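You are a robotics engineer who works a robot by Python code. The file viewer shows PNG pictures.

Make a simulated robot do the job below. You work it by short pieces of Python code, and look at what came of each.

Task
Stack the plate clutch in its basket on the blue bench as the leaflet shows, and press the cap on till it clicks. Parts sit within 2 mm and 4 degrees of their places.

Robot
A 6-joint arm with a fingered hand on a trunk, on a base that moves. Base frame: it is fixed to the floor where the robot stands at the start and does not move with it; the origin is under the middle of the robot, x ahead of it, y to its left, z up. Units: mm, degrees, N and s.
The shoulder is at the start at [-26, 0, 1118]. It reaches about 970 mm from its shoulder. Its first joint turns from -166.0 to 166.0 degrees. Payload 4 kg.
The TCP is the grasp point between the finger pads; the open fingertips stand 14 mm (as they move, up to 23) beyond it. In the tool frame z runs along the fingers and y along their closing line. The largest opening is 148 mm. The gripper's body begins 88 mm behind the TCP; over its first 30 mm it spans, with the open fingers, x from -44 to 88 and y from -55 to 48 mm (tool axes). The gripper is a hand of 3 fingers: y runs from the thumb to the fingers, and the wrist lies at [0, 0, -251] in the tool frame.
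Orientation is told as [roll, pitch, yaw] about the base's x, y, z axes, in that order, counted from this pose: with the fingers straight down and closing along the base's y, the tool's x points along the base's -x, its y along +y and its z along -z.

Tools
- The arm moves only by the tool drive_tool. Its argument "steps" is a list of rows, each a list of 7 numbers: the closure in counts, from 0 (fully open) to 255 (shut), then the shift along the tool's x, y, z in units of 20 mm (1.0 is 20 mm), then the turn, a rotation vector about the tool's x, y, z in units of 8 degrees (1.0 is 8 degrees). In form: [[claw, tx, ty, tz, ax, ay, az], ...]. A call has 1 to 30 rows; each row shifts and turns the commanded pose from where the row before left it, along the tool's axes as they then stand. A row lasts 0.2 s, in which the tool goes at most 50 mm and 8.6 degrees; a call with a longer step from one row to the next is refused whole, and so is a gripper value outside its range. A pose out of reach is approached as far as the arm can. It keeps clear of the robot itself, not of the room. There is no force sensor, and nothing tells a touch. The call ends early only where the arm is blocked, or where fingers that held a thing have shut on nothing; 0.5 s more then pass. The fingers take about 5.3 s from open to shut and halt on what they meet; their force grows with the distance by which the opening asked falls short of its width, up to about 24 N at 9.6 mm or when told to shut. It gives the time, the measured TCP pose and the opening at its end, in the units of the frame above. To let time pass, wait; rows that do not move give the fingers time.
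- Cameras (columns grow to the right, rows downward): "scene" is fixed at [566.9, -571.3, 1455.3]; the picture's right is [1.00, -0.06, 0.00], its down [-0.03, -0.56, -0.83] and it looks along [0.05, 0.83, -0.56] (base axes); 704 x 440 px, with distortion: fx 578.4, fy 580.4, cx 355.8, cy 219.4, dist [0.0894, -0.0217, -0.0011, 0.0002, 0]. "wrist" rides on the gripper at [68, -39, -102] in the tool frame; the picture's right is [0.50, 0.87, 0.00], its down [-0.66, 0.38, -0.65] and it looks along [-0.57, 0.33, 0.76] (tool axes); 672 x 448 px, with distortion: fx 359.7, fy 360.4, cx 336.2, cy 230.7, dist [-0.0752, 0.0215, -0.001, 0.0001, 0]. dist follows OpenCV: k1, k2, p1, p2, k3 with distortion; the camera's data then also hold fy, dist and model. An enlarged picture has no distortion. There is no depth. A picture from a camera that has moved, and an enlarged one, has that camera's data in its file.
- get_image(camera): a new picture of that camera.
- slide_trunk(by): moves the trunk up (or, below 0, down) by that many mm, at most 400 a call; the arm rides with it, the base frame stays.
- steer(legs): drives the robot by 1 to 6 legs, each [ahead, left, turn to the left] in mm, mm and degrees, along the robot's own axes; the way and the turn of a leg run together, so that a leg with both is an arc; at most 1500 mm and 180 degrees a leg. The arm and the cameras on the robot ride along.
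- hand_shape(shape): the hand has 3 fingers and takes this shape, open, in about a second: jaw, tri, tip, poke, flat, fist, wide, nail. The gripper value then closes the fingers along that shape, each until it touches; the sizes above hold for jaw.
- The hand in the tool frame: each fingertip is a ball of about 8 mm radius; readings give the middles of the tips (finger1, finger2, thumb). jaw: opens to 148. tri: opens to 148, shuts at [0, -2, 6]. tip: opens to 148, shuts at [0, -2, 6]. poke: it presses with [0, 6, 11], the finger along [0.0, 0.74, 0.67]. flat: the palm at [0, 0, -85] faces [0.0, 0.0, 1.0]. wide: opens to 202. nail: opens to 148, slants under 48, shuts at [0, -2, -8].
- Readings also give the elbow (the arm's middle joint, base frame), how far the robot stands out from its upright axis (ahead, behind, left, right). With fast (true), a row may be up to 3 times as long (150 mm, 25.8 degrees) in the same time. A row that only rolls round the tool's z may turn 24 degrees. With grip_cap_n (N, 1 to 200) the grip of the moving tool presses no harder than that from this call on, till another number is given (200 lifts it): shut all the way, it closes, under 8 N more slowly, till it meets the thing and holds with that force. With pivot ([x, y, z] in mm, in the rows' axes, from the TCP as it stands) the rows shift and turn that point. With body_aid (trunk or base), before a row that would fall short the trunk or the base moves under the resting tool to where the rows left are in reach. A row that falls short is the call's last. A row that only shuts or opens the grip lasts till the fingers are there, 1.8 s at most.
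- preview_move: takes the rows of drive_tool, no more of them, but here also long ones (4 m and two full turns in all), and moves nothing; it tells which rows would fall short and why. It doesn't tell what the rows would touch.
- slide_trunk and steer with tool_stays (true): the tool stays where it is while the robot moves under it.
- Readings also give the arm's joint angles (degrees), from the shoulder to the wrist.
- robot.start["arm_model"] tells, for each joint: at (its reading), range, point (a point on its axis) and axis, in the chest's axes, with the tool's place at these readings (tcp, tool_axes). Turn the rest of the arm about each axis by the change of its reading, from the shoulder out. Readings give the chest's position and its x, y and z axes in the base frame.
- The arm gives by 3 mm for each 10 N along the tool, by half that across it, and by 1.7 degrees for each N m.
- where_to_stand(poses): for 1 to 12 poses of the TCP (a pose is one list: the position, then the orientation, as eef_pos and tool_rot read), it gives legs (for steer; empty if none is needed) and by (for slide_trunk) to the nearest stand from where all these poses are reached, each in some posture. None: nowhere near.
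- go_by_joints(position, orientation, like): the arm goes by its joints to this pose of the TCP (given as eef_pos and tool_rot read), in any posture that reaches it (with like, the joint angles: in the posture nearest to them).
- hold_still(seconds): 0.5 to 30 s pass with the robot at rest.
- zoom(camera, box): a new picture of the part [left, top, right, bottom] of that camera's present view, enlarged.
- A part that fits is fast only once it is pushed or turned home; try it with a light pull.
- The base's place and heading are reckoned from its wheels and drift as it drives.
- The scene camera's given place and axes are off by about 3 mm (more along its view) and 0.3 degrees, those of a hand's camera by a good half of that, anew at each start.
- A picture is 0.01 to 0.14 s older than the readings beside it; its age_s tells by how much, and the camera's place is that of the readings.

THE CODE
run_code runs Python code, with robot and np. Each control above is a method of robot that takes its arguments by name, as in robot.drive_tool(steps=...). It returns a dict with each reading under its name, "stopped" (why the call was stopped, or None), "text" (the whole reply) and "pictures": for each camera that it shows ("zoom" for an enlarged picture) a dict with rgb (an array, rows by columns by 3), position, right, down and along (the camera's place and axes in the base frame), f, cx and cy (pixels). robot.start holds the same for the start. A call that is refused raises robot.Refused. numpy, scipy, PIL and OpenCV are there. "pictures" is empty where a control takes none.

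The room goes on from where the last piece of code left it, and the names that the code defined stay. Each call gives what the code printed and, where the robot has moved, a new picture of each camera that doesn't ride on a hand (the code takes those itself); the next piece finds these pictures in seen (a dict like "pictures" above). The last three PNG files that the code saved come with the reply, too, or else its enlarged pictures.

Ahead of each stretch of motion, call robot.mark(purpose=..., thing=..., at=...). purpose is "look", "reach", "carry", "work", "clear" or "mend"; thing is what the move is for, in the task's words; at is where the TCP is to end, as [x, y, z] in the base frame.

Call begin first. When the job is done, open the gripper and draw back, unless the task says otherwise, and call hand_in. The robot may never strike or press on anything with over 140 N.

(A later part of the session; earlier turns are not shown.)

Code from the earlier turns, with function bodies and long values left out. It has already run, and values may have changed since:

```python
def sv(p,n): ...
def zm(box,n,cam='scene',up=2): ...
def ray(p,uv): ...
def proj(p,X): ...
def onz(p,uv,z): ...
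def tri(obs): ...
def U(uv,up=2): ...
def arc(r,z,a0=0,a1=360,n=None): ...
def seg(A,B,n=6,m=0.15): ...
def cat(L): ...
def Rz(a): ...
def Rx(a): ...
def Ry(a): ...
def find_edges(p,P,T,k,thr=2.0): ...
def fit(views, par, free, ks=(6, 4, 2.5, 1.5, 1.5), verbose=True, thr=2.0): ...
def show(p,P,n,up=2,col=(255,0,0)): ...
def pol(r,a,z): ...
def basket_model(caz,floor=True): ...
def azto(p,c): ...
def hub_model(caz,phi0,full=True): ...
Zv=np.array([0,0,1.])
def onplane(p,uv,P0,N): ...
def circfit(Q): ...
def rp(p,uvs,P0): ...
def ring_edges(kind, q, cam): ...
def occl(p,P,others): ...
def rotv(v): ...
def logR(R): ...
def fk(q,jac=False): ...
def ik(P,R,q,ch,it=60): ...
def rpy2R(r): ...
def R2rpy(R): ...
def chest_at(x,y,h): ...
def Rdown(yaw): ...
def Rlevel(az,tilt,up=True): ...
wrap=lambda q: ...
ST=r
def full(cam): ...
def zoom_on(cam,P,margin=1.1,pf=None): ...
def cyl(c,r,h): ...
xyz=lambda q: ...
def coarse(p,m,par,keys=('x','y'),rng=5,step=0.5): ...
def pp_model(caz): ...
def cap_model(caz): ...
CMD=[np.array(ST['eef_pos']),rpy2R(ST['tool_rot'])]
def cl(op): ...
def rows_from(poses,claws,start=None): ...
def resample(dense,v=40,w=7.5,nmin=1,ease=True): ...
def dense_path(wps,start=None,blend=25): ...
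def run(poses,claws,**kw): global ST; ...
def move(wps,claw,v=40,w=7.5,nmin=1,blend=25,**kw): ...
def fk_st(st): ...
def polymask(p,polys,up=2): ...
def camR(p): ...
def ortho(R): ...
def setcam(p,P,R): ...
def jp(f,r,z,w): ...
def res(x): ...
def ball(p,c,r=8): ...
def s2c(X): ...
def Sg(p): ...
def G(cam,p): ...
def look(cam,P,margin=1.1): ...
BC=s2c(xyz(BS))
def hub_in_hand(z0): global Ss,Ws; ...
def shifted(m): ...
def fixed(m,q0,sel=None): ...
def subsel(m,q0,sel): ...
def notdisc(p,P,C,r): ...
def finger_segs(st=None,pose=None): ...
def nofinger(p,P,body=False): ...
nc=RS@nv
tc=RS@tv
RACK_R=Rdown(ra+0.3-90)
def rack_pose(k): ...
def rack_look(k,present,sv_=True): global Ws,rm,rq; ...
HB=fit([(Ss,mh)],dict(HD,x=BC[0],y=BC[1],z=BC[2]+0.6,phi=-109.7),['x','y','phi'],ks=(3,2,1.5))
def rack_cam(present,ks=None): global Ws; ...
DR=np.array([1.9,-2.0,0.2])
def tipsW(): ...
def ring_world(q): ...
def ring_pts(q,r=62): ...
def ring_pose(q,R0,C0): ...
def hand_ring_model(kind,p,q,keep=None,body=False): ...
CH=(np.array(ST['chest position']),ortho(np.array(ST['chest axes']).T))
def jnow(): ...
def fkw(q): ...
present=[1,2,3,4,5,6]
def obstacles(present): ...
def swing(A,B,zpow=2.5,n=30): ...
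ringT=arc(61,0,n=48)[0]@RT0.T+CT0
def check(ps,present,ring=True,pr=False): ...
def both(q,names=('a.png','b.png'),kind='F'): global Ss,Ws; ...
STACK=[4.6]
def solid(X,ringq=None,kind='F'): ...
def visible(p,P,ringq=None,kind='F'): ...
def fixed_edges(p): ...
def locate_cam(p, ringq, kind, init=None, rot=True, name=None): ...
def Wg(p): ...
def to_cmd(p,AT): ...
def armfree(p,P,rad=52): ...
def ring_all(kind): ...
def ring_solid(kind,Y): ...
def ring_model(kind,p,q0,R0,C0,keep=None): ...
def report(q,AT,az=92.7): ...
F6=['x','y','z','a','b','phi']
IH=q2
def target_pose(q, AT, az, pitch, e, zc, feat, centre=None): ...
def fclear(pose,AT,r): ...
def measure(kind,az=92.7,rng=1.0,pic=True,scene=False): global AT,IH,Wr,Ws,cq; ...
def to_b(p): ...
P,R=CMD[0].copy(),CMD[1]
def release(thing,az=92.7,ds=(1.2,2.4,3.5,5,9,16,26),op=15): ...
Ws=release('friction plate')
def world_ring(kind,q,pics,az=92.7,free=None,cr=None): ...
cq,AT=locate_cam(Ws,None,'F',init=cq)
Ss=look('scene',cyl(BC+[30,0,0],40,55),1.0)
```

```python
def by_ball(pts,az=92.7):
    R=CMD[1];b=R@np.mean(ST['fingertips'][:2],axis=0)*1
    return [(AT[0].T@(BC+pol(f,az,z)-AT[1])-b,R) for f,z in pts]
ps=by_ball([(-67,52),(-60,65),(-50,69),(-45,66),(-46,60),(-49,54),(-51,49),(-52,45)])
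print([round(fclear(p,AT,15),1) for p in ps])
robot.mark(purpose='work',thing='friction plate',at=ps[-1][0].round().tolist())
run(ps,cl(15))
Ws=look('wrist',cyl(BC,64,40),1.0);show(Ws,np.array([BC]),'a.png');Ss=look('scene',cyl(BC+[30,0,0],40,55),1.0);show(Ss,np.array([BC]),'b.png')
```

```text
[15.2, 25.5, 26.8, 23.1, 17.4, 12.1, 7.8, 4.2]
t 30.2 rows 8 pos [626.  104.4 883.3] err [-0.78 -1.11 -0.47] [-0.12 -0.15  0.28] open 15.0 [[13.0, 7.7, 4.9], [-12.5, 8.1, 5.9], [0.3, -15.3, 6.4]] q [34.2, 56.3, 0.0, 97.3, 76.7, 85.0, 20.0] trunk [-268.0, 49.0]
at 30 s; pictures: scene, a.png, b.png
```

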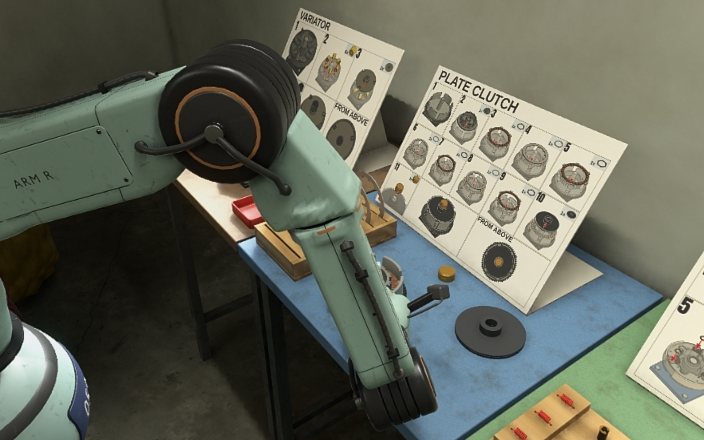

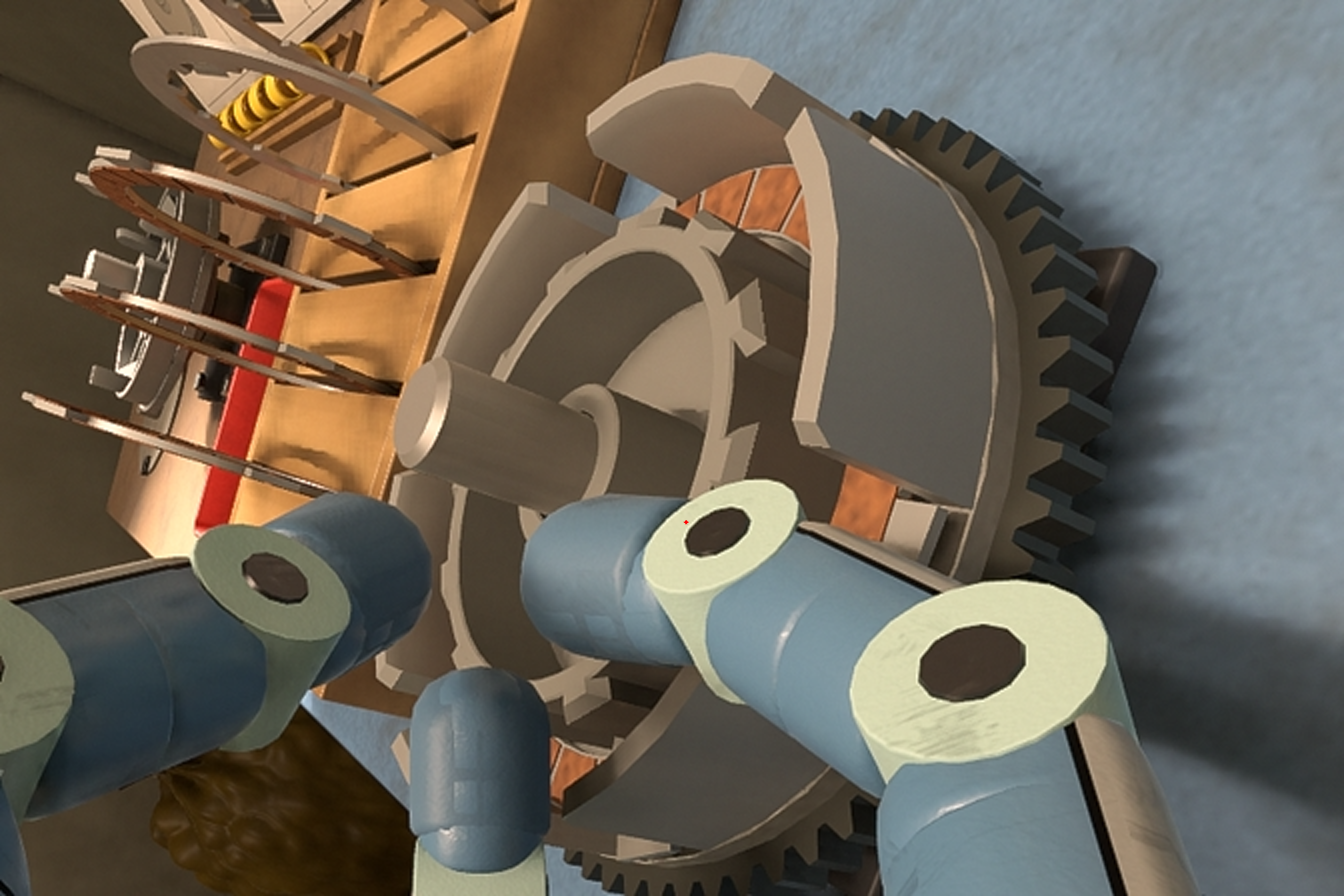

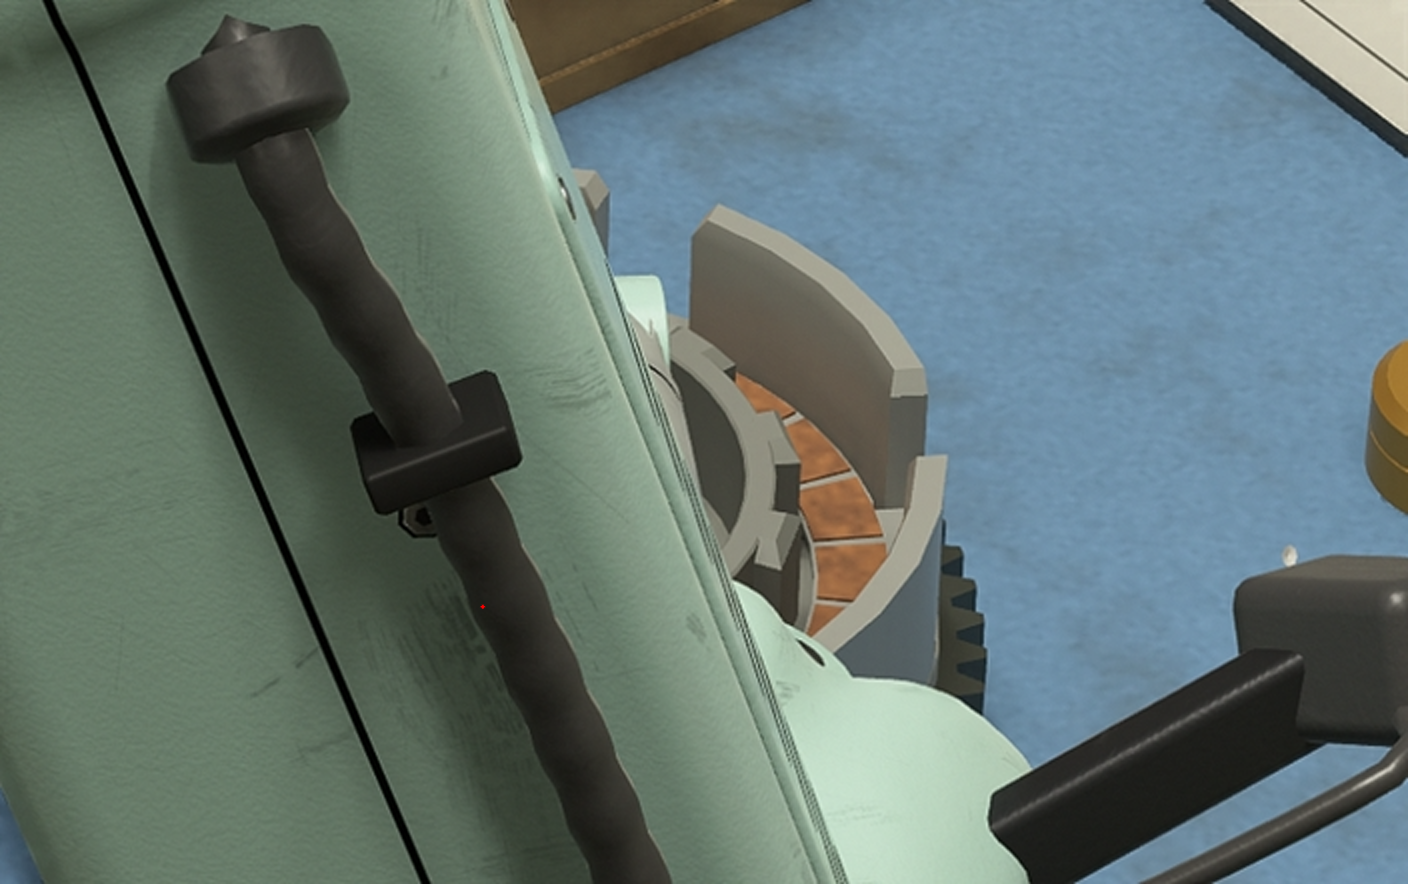

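```python
def back_path(k):
    A=(CMD[0].copy(),CMD[1]);B=rack_pose(k)+DR+Zv*26;rv=logR(A[1].T@RACK_R);out=[]
    C1_=A[0]+Zv*95;C2_=B+Zv*45+(A[0]-B)*[0.15,0.15,0]
    for u in np.linspace(0,1,40):
        P=(1-u)**3*A[0]+3*u*(1-u)**2*C1_+3*u*u*(1-u)*C2_+u**3*B;out.append((P,A[1]@rotv(u*rv)))
    return resample(out,45,8.3)
def check(ps,present,ring=True):
    tr=obstacles(present);q=jnow();out=[];qs=[]
    for P,R in ps:
        q,e=ik(P,R,q,CH);qs.append(q);assert e<1
        dh=min(tr.query(a+u*(b-a))[0]-r for a,b,r in finger_segs(pose=(P,R))+[(P+R@[0,0,-120],P+R@[0,0,-260],70),(P+R@[0,0,-110],P+R@[75,-43,-110],22)] for u in (0,.5,1))
        out.append((round(tr.query(ringT@R.T+P)[0].min()) if ring else 99,round(dh)))
    qs=np.array(qs);out=np.array(out);print('clear',out.T.tolist()[0 if ring else 1:],'max dq',abs(np.diff(qs,axis=0)).max(0));return out
ps=back_path(4);o=check(ps,present,False)
assert o[2:,1].min()>6
robot.mark(purpose='reach',thing='steel plate',at=(rack_pose(4)+DR).round().tolist())
run(ps,cl(16))
def stack_look(n='b.png'):
    global HB,Ss
    Ss=look('scene',cyl(BC,66,40));mh=hub_model(azto(Ss,BC),-110,False)
    mh=subsel(mh,HB,lambda P:visible(Ss,P))
    HB=fit([(Ss,mh)],HB,['x','y','phi'],ks=(5,3,2,1.5));show(Ss,mh(HB)[0],n)
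STACK[0]=7.6
d=rack_cam(present,[3,4,5,6]);print(d,d@nc,d@tc,DR@nc,DR@tc);stack_look()
```

```text
clear [[11, 21, 32, 36, 39, 44, 47, 53, 61, 72, 59, 48, 37, 27, 20, 14, 12, 11]] max dq [4.07 2.44 1.92 6.19 2.63 1.28]
t 34.1 rows 18 pos [591.1 358.5 941.8] err [-1.28 -1.29  1.76] [ 0.05 -0.08  0.11] open 16.3 [[14.0, 8.2, 5.1], [-14.0, 7.5, 5.8], [-0.9, -15.4, 6.6]] q [-17.4, 38.9, 0.0, 76.5, -2.8, 56.9, 11.1] trunk [-268.0, 49.0]
n 576 med 0.25 inl 0.81 {'x': 0.16, 'y': -2.13, 'z': -0.18}
[ 0.16 -2.13 -0.18] -1.0164412749406948 -1.8815602648233742 0.5190681833899162 -2.7093483018970255
n 145 med 0.23 inl 0.93 {'x': 622.97, 'y': 160.98, 'phi': -110.19}
at 34 s; pictures: scene, a.png, b.png
```

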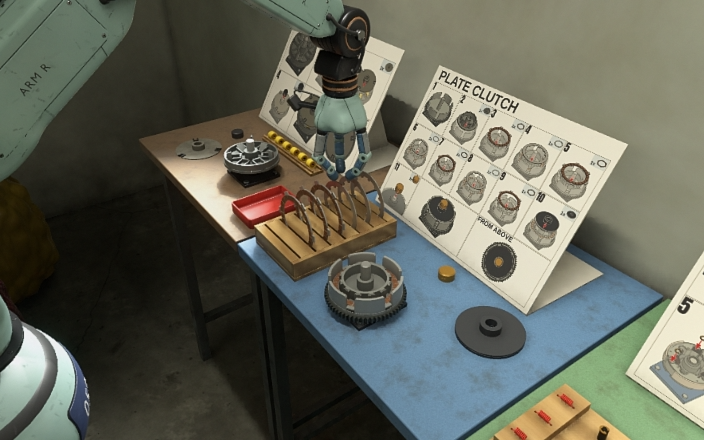

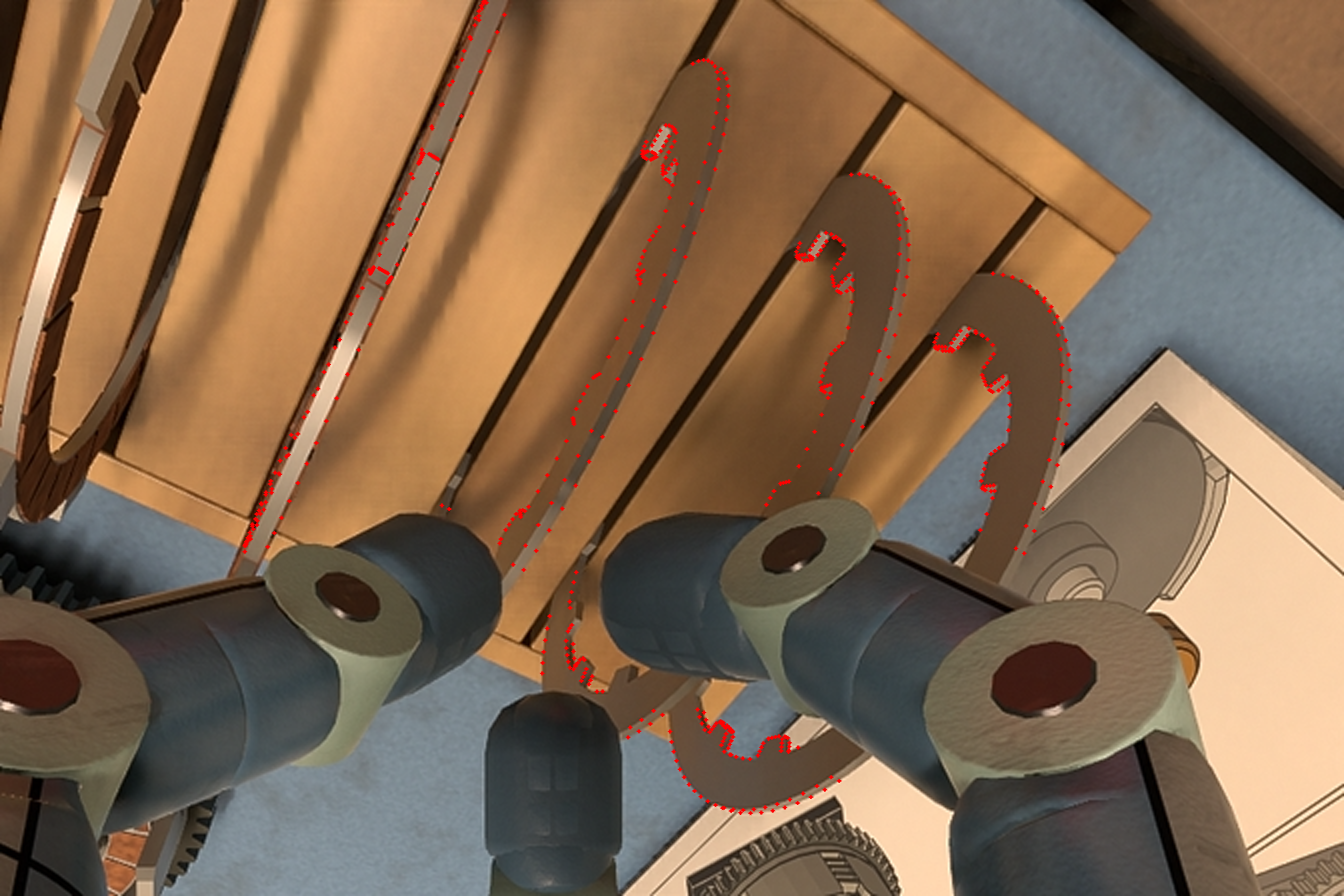

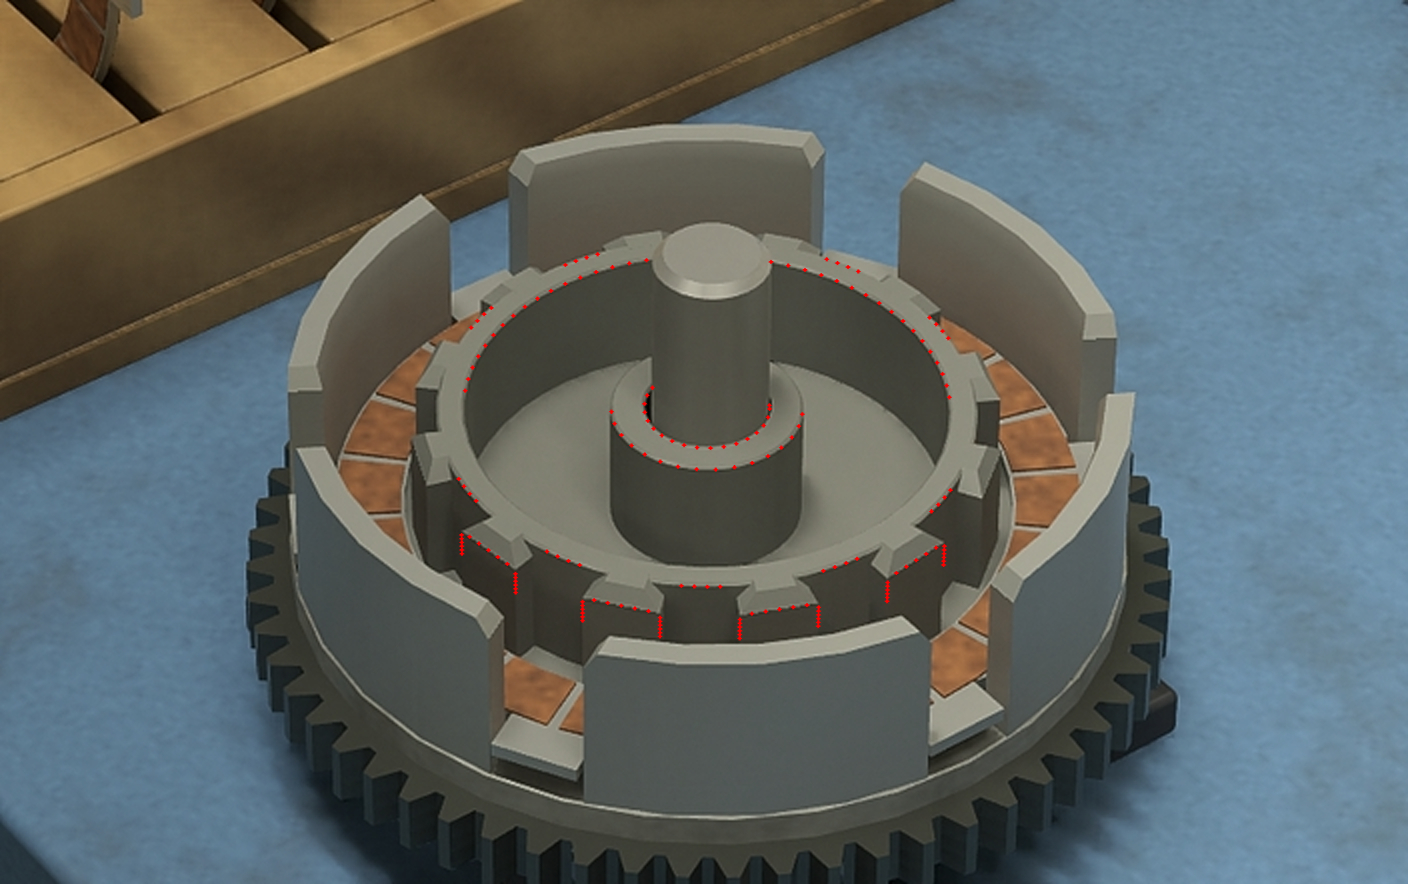

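```python
def pick(k,d,op=16,top=108):
    global present
    nm='friction plate' if k<4 else 'steel plate'
    g=rack_pose(k)+d+nc*0.5
    run([(g+[0,0,h],RACK_R) for h in (16,6,1,0,0,0,0)],[cl(op)]*3+[255]*4)
    robot.mark(purpose='carry',thing=nm,at=[625,113,880])
    run([(g+[0,0,h],RACK_R) for h in (7,22,46,74,96,top)],255)
    present=[j for j in present if j!=k]
def hang(kind,d):
    global IH,Ws,Ss
    IH=dict(x=2.3,y=0,z=-0.3,a=0.5,b=-3,phi=30.4 if kind=='F' else -7.0,L=50)
    Ws=look('wrist',ring_pts(IH),1.1);Ss=look('scene',ring_pts(IH),1.2);Ss['position']=Ss['position']+d
    IH=coarse(Ss,hand_ring_model(kind,Ss,IH),IH,('x','z','b'),3,0.5)
    IH=fit([(Ss,hand_ring_model(kind,Ss,IH))],IH,['x','z','a','b','phi'],ks=(4,3,2,1.5))
    show(Ss,hand_ring_model(kind,Ss,IH)(IH)[0],'b.png')
    m=hand_ring_model(kind,Ws,IH);IH=coarse(Ws,m,IH,('x','y','z'),2,0.5)
    IH=fit([(Ws,m)],IH,['x','y','z'],ks=(3,2,1.5));show(Ws,m(IH)[0],'a.png')
pick(4,d);hang('S',d)
```

```text
t 36.7 rows 7 pos [591.  358.6 915.4] err [-0.06 -1.33  1.74] [ 0.28 -0.06  0.01] open 0.9 [[5.8, 4.1, 5.6], [-5.2, 3.6, 5.4], [0.0, -6.5, 5.3]] q [-17.4, 40.9, 0.0, 77.5, -2.9, 53.9, 11.3] trunk [-268.0, 49.0]
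t 38.4 rows 6 pos [ 590.4  359.6 1023. ] err [-0.66 -0.33  1.34] [ 0.33 -0.14  0.01] open 0.9 [[5.8, 4.1, 5.6], [-5.2, 3.6, 5.4], [0.0, -6.5, 5.3]] q [-17.8, 33.4, 0.0, 72.4, -2.6, 66.4, 11.1] trunk [-268.0, 49.0]
n 381 med 0.17 inl 0.94 {'x': 2.96, 'z': -1.11, 'a': 0.2, 'b': -0.63, 'phi': -8.27}
n 280 med 0.24 inl 0.86 {'x': 4.1, 'y': 0.9, 'z': -1.39}
at 38 s; pictures: scene, b.png, a.png
```

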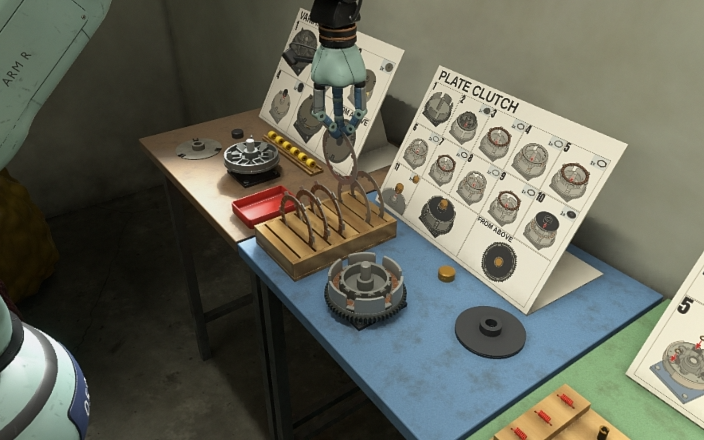

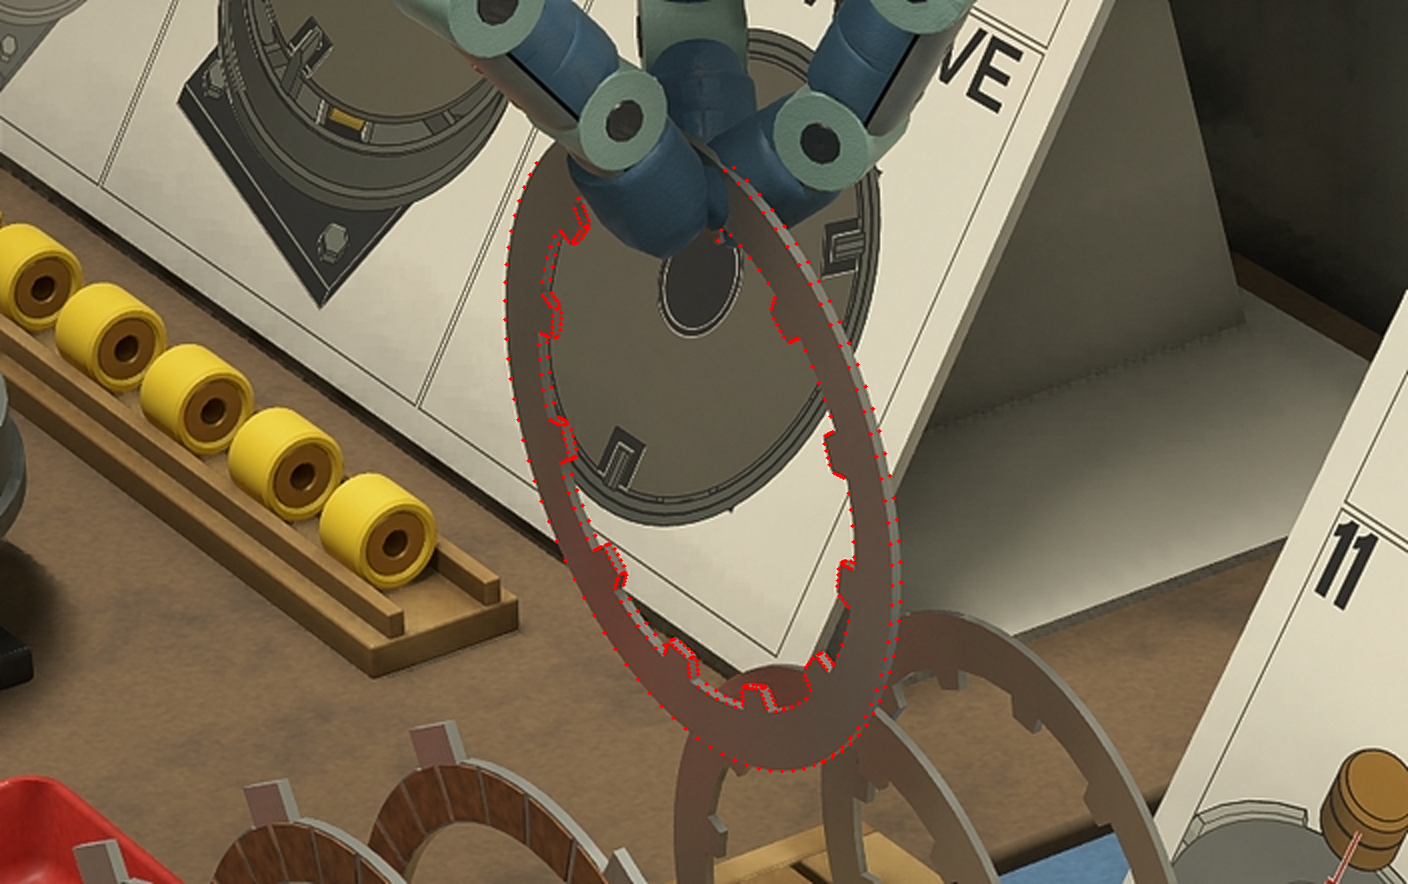

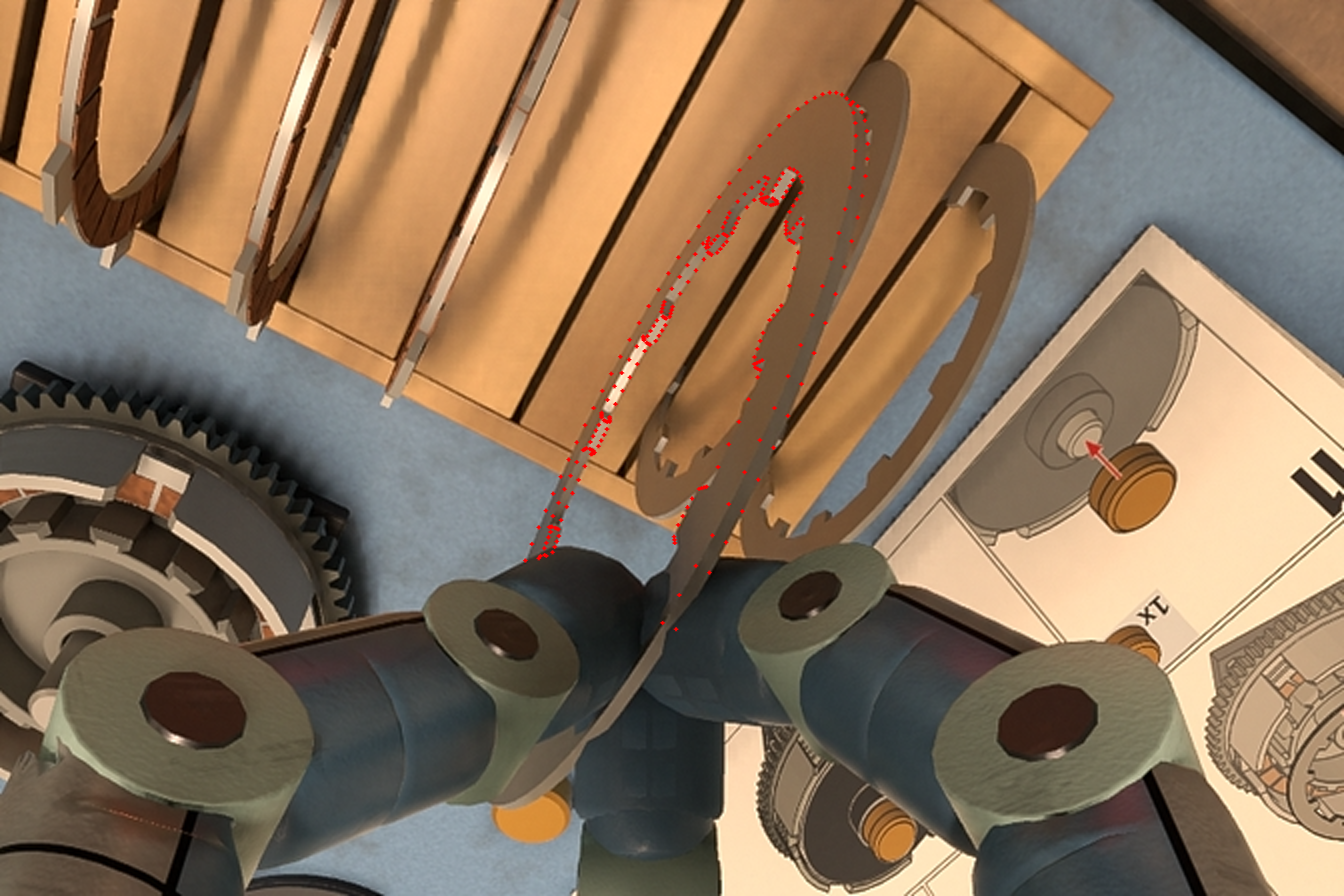

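```python
def carry_path(B,bump=12,tail=None):
    A=(CMD[0].copy(),CMD[1]);dn=swing(A,B,3.2);dn=[(P+Zv*bump*np.sin(np.pi*u**0.6),R) for (P,R),u in zip(dn,np.linspace(0,1,30))]
    return resample(dn+(tail or []),40,8.2)
def steel_feat(az): return ((HB['phi']+15-(az+180))+15)%30-15
HC=np.r_[HB['x'],HB['y'],BC[2]];print(steel_feat(92.7))
IH['b']-=2.5
B=target_pose(IH,AT,92.7,17,1.5,72,steel_feat(92.7),HC)
ps=carry_path(B);o=check(ps,present);assert o.min()>12
run(ps,255)
def basket_first(kind,az=92.7):
    global cq,AT
    W=look('wrist',np.vstack([ring_pts(IH),cyl(BC,62,29)]),1.03);cq,AT=locate_cam(W,IH,kind);measure(kind,az,rng=3.5)
basket_first('S')
def scene_chk(kind):
    global Ss
    Ss=look('scene',np.vstack([ring_pts(IH),cyl(BC,62,29)]),1.0);Sc=to_cmd(Ss,AT);show(Sc,hand_ring_model(kind,Sc,IH,lambda P:armfree(Sc,P,33))(IH)[0],'b.png')
scene_chk('S')
```

```text
-7.888924156511166
clear [[24, 13, 2, 2, 9, 13, 14, 17, 21, 25, 28, 32, 35, 39, 45, 52, 39, 34], [89, 93, 96, 99, 102, 106, 109, 113, 117, 113, 102, 91, 80, 68, 57, 44, 36, 34]] max dq [3.62 2.95 2.53 5.81 1.92 0.74]
Traceback (most recent call last):
  File "code42", line 8, in <module>
    ps=carry_path(B);o=check(ps,present);assert o.min()>12
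                                                ^^^^^^^^^^
AssertionError
at 38 s; pictures: none, as the robot has not moved
```

```python
def safe_carry(B,tail=None):
    for bump in (10,18,26,34,42):
        ps=carry_path(B,bump,tail);o=check(ps,present)
        if o[:-(4 if tail else 1)].min()>15: return ps
    raise RuntimeError('no path')
def basket_first(kind,az=92.7):
    global cq,AT
    W=look('wrist',np.vstack([ring_pts(IH),cyl(BC,62,29)]),1.03);cq,AT=locate_cam(W,IH,kind);measure(kind,az,rng=3.5)
def scene_chk(kind):
    global Ss
    Ss=look('scene',np.vstack([ring_pts(IH),cyl(BC,62,29)]),1.0);Sc=to_cmd(Ss,AT);show(Sc,hand_ring_model(kind,Sc,IH,lambda P:armfree(Sc,P,33))(IH)[0],'b.png')
run(safe_carry(B),255)
basket_first('S');scene_chk('S')
```

```text
clear [[24, 13, 2, 2, 8, 11, 12, 15, 19, 23, 27, 31, 35, 39, 45, 52, 39, 34], [89, 91, 94, 97, 100, 104, 108, 112, 116, 112, 101, 90, 79, 67, 56, 44, 36, 34]] max dq [3.62 2.92 2.51 5.82 1.87 0.72]
clear [[24, 14, 4, 6, 14, 18, 19, 22, 26, 29, 32, 34, 37, 41, 46, 52, 40, 34], [91, 96, 101, 104, 108, 111, 115, 118, 121, 118, 106, 95, 82, 70, 58, 45, 36, 34]] max dq [3.63 3.03 2.58 5.79 2.07 0.8 ]
clear [[24, 15, 9, 13, 21, 24, 26, 29, 32, 35, 37, 38, 40, 43, 47, 52, 40, 34], [94, 101, 107, 112, 115, 118, 122, 125, 127, 124, 112, 99, 86, 73, 60, 46, 36, 34]] max dq [3.63 3.13 2.66 5.76 2.36 0.9 ]
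clear [[24, 16, 14, 21, 28, 31, 33, 36, 38, 40, 41, 42, 43, 44, 48, 53, 40, 34], [96, 106, 114, 119, 122, 126, 129, 131, 133, 130, 117, 104, 90, 75, 62, 47, 37, 34]] max dq [3.64 3.24 2.76 5.73 2.67 1.  ]
clear [[24, 18, 21, 28, 35, 39, 41, 43, 45, 46, 46, 46, 46, 47, 49, 53, 40, 34], [99, 111, 120, 126, 130, 133, 136, 138, 138, 136, 123, 109, 94, 78, 64, 48, 37, 34]] max dq [3.65 3.35 2.85 5.71 2.99 1.1 ]
t 42.4 rows 18 pos [624.8 112.6 913.7] err [-0.61 -0.3  -0.48] [-0.21  0.05 -0.03] open 0.9 [[5.8, 4.1, 5.6], [-5.2, 3.6, 5.4], [0.0, -6.5, 5.3]] q [33.5, 51.9, 0.0, 99.8, 76.7, 85.0, 20.5] trunk [-268.0, 49.0]
n 277 med 0.36 inl 0.79 {'x': 1.38, 'y': 0.55, 'z': 2.07, 'rx': 0.28, 'ry': 0.08, 'rz': -0.02}
n 274 med 0.13 inl 0.98 {'x': 2.74, 'y': 0.54, 'z': -1.77, 'a': 0.44, 'b': -3.49, 'phi': -8.36}
n 277 med 0.36 inl 0.79 {'x': 1.37, 'y': 0.56, 'z': 2.06, 'rx': 0.29, 'ry': 0.07, 'rz': -0.01}
centre(far,left,z) [ 2.44  1.2  70.52] pitch 17.47 roll 0.37 yaw 24.43
at 42 s; pictures: scene, a.png, b.png
```

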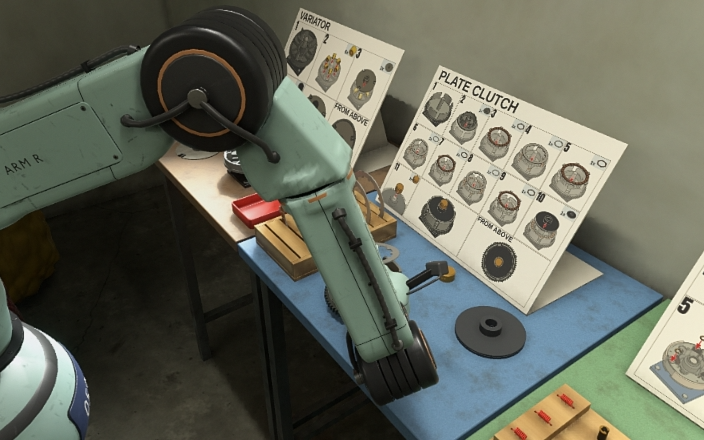

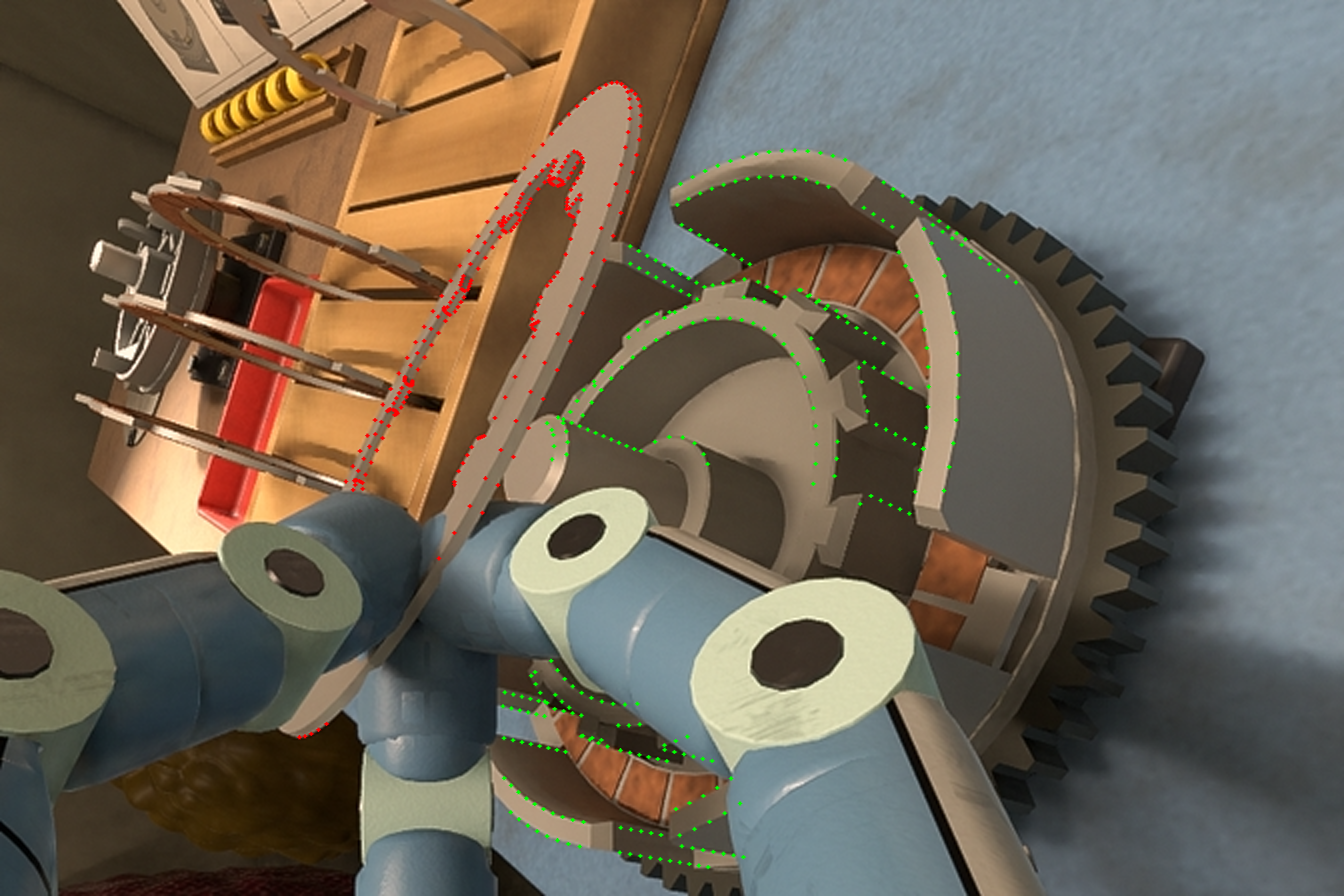

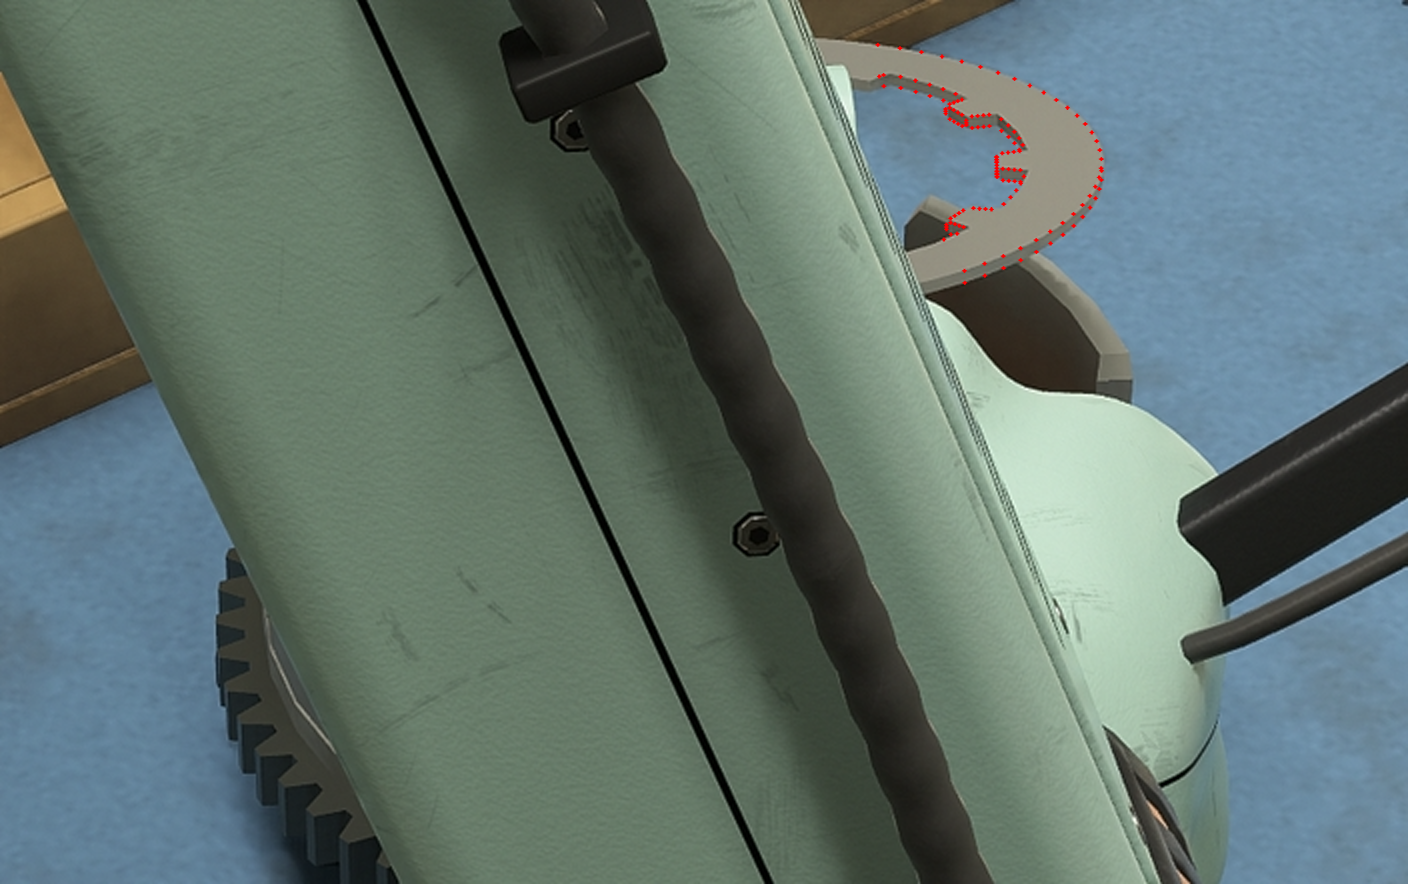

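```python
sf=steel_feat(92.7)
move([target_pose(IH,AT,92.7,20,3.2,58,sf,HC),target_pose(IH,AT,92.7,20,3.2,42,sf,HC)],255,v=12,blend=6)
measure('S');print(Rz(-92.7)@(HC-BC),(HB['phi']+15)%30)
print([(z,round(fclear(target_pose(IH,AT,92.7,20,3,z,sf,HC),AT,6),1)) for z in (35,36,37,38)])
```

```text
t 43.6 rows 4 pos [627.8 114.6 888.9] err [ 1.35 -0.05  1.01] [ 0.13 -0.23  0.28] open 0.9 [[5.8, 4.1, 5.6], [-5.2, 3.6, 5.4], [0.0, -6.5, 5.3]] q [32.8, 54.3, 0.0, 98.0, 76.0, 82.7, 20.3] trunk [-268.0, 49.0]
n 232 med 0.13 inl 0.97 {'x': 2.9, 'y': 0.6, 'z': -1.66, 'a': 0.39, 'b': -3.56, 'phi': -8.4}
n 252 med 0.33 inl 0.82 {'x': 0.37, 'y': -0.27, 'z': 0.55, 'rx': -0.05, 'ry': 0.22, 'rz': -0.15}
centre(far,left,z) [ 3.9  -0.6  43.63] pitch 19.73 roll 0.16 yaw 24.87
[0.17 0.44 0.  ] 24.81107584348881
[(35, 2.7), (36, 3.7), (37, 4.7), (38, 5.7)]
at 44 s; pictures: scene, a.png
```

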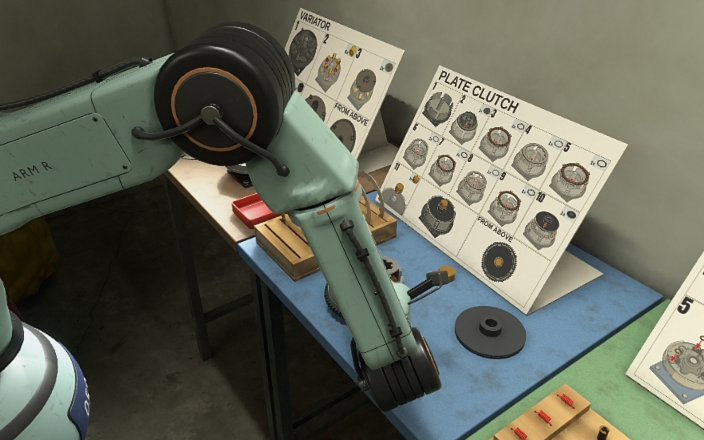

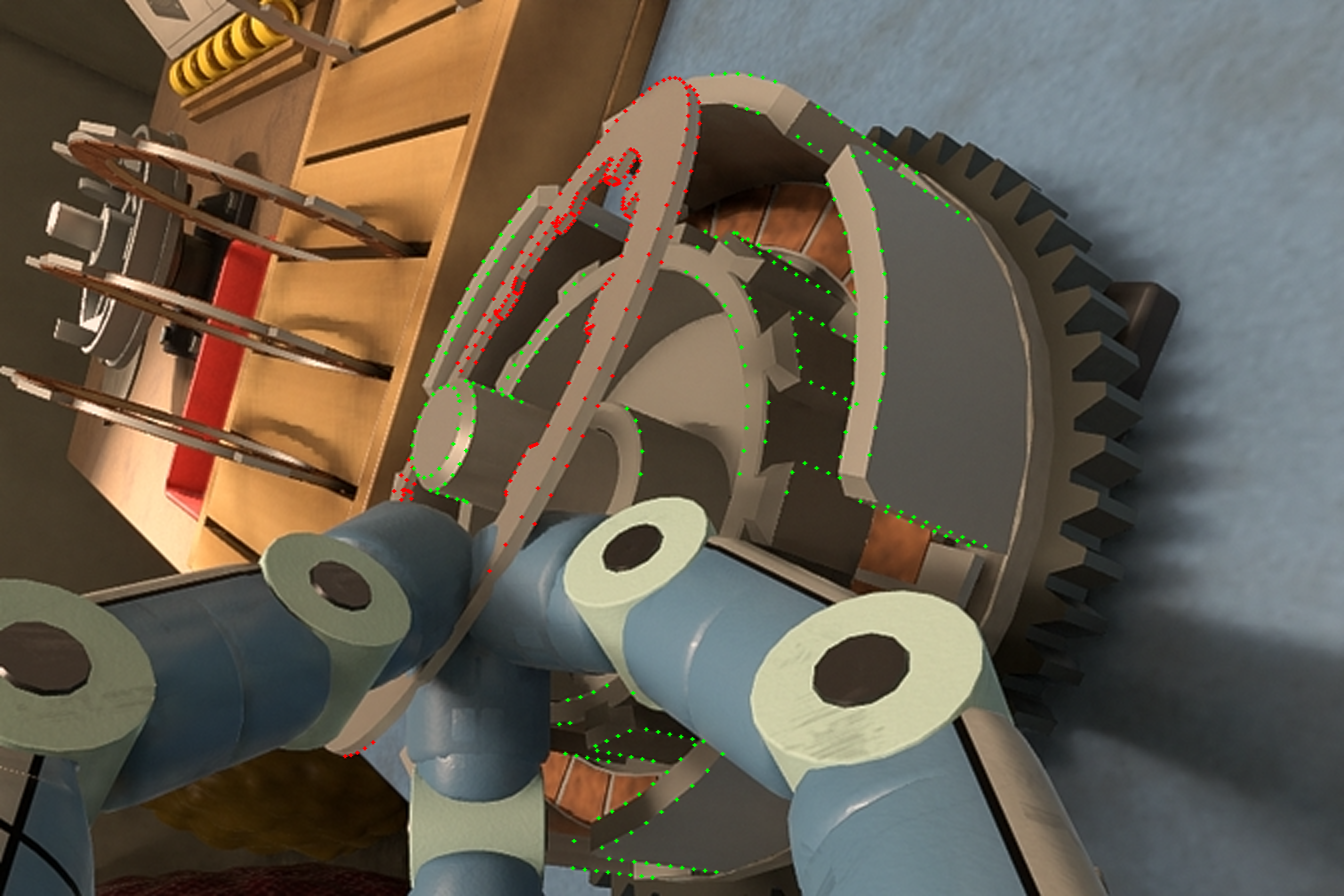

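```python
def settle(kind,e,zc,centre,gain=0.6,az=92.7):
    R,C=ring_world(IH);C=AT[0]@C+AT[1];d=centre+pol(e,az,zc)-C;d[:2]*=gain
    P,R=CMD[0].copy(),CMD[1];run([(P+d*[1,1,0.4],R),(P+d,R)],255);measure(kind,az)
    R,C=ring_world(IH);return Rz(-az)@(AT[0]@C+AT[1]-centre)
c=settle('S',3.2,35.3,HC)
assert 1.8<c[0]<5 and abs(c[1])<1.2
Ws=release('steel plate',ds=(0.3,0.8,1.6,3.5,8,16,26))
```

```text
t 44.5 rows 2 pos [626.1 114.4 880.7] err [0.25 0.1  1.13] [ 0.13 -0.23  0.28] open 0.9 [[5.8, 4.1, 5.6], [-5.2, 3.6, 5.4], [0.0, -6.5, 5.3]] q [32.8, 55.4, 0.0, 97.4, 76.1, 82.5, 19.8] trunk [-268.0, 49.0]
n 209 med 0.15 inl 0.96 {'x': 2.67, 'y': 0.55, 'z': -1.77, 'a': 0.38, 'b': -3.55, 'phi': -8.37}
n 265 med 0.28 inl 0.84 {'x': -0.03, 'y': -0.14, 'z': 0.03, 'rx': -0.06, 'ry': 0.23, 'rz': -0.21}
centre(far,left,z) [ 3.64 -0.35 35.65] pitch 19.72 roll 0.18 yaw 24.97
t 47.1 rows 7 pos [625.8  88.4 881.7] err [-1.28  0.07  2.13] [ 0.13 -0.23  0.28] open 16.2 [[13.4, 7.9, 6.1], [-13.3, 8.5, 5.7], [-0.3, -15.4, 5.2]] q [35.6, 55.8, 0.0, 96.5, 73.5, 83.9, 20.0] trunk [-268.0, 49.0]
at 47 s; pictures: scene, a.png
```

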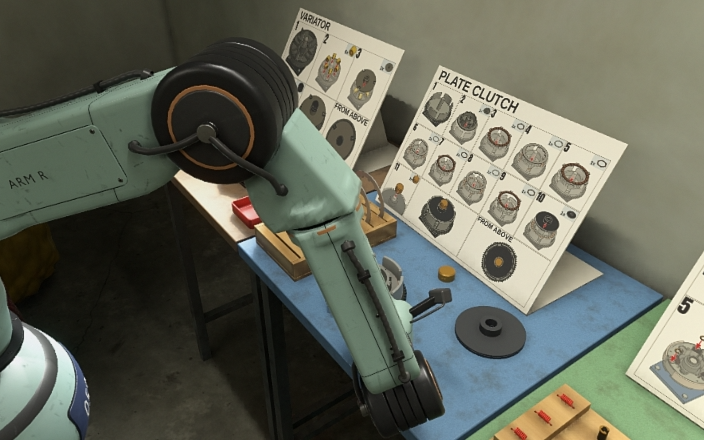

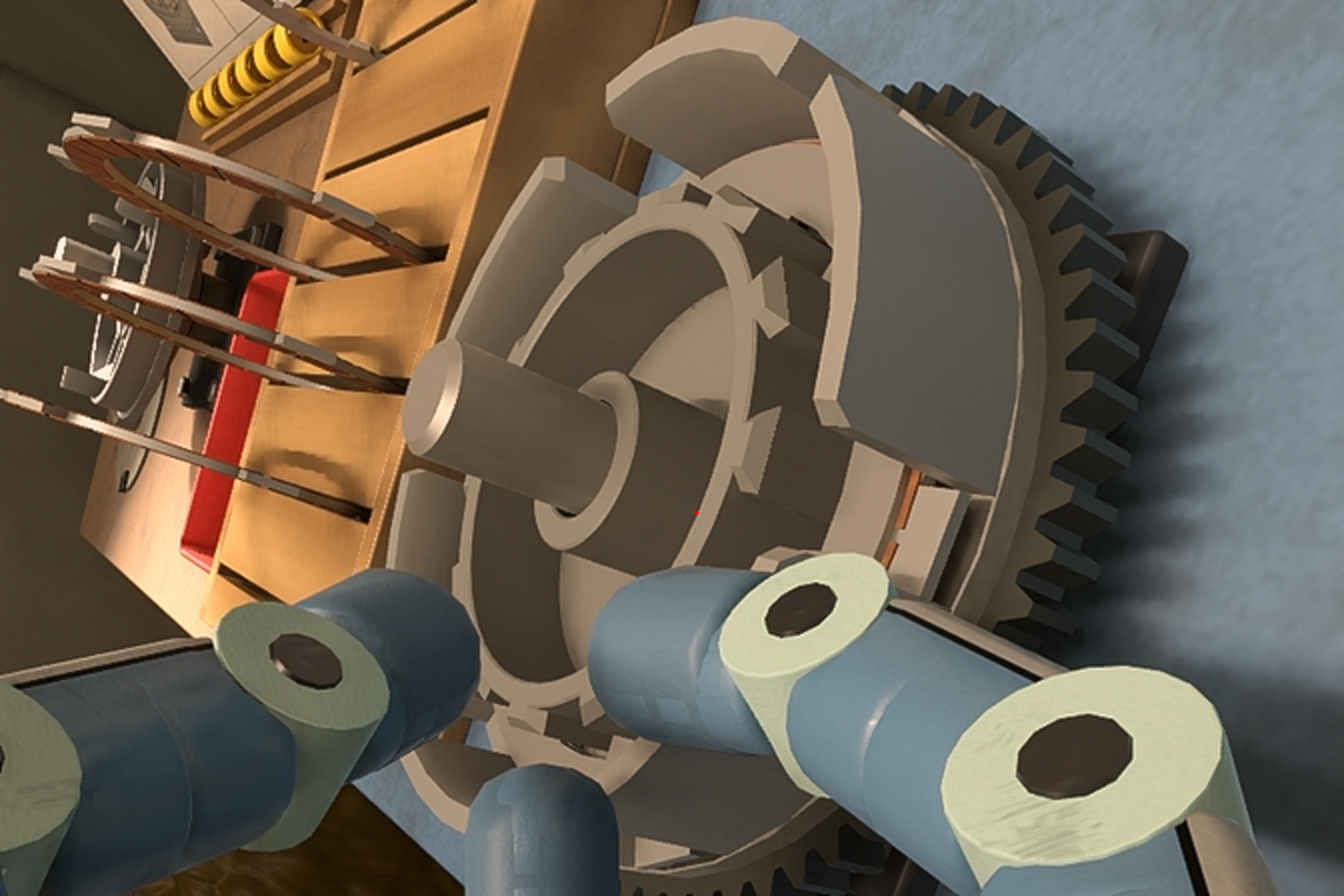

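```python
def goto_rack(k,ks):
    ps=back_path(k);o=check(ps,present,False);assert o[2:,1].min()>6
    robot.mark(purpose='reach',thing='friction plate' if k<4 else 'steel plate',at=(rack_pose(k)+DR).round().tolist())
    run(ps,cl(19 if k<4 else 16))
    d=rack_cam(present,ks);print('rack offset',d,d@nc,d@tc);stack_look();return d
def top_fit(kind,z,phi):
    R0=Rz(272.7);q=dict(x=0,y=0,z=z,a=0,b=0,phi=phi)
    m=ring_model(kind,Ss,q,R0,BC,lambda P:visible(Ss,P)&(P[:,2]>BC[2]+z))
    q=fit([(Ss,m)],coarse(Ss,m,q,('x','y'),1.5,0.5),['x','y','a','b','phi'],ks=(3,2,1.5));show(Ss,m(q)[0],'b.png');return q
d=goto_rack(1,[1,2,3,5,6]);top_fit('S',8.5,sf);STACK[0]=9.2
```

```text
clear [[12, 23, 35, 44, 45, 51, 56, 62, 66, 74, 62, 49, 38, 29, 21, 15, 10, 8]] max dq [4.49 2.8  1.3  6.74 3.28 2.  ]
t 51.0 rows 18 pos [511.2 307.  942.4] err [-0.24 -0.98 -0.84] [-0.08 -0.05  0.31] open 19.3 [[15.5, 8.9, 5.6], [-14.7, 9.5, 6.0], [1.2, -16.5, 5.6]] q [-19.3, 26.2, 0.0, 100.5, -3.8, 45.8, 14.1] trunk [-268.0, 49.0]
n 785 med 0.36 inl 0.79 {'x': 0.76, 'y': -1.29, 'z': 1.15}
rack offset [ 0.76 -1.29  1.15] -0.05504855036117481 -1.498011149456168
n 145 med 0.24 inl 0.91 {'x': 622.97, 'y': 160.98, 'phi': -110.27}
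n 78 med 0.18 inl 0.82 {'x': -0.32, 'y': -0.72, 'a': 0.26, 'b': -0.04, 'phi': -10.13}
at 51 s; pictures: scene, a.png, b.png
```

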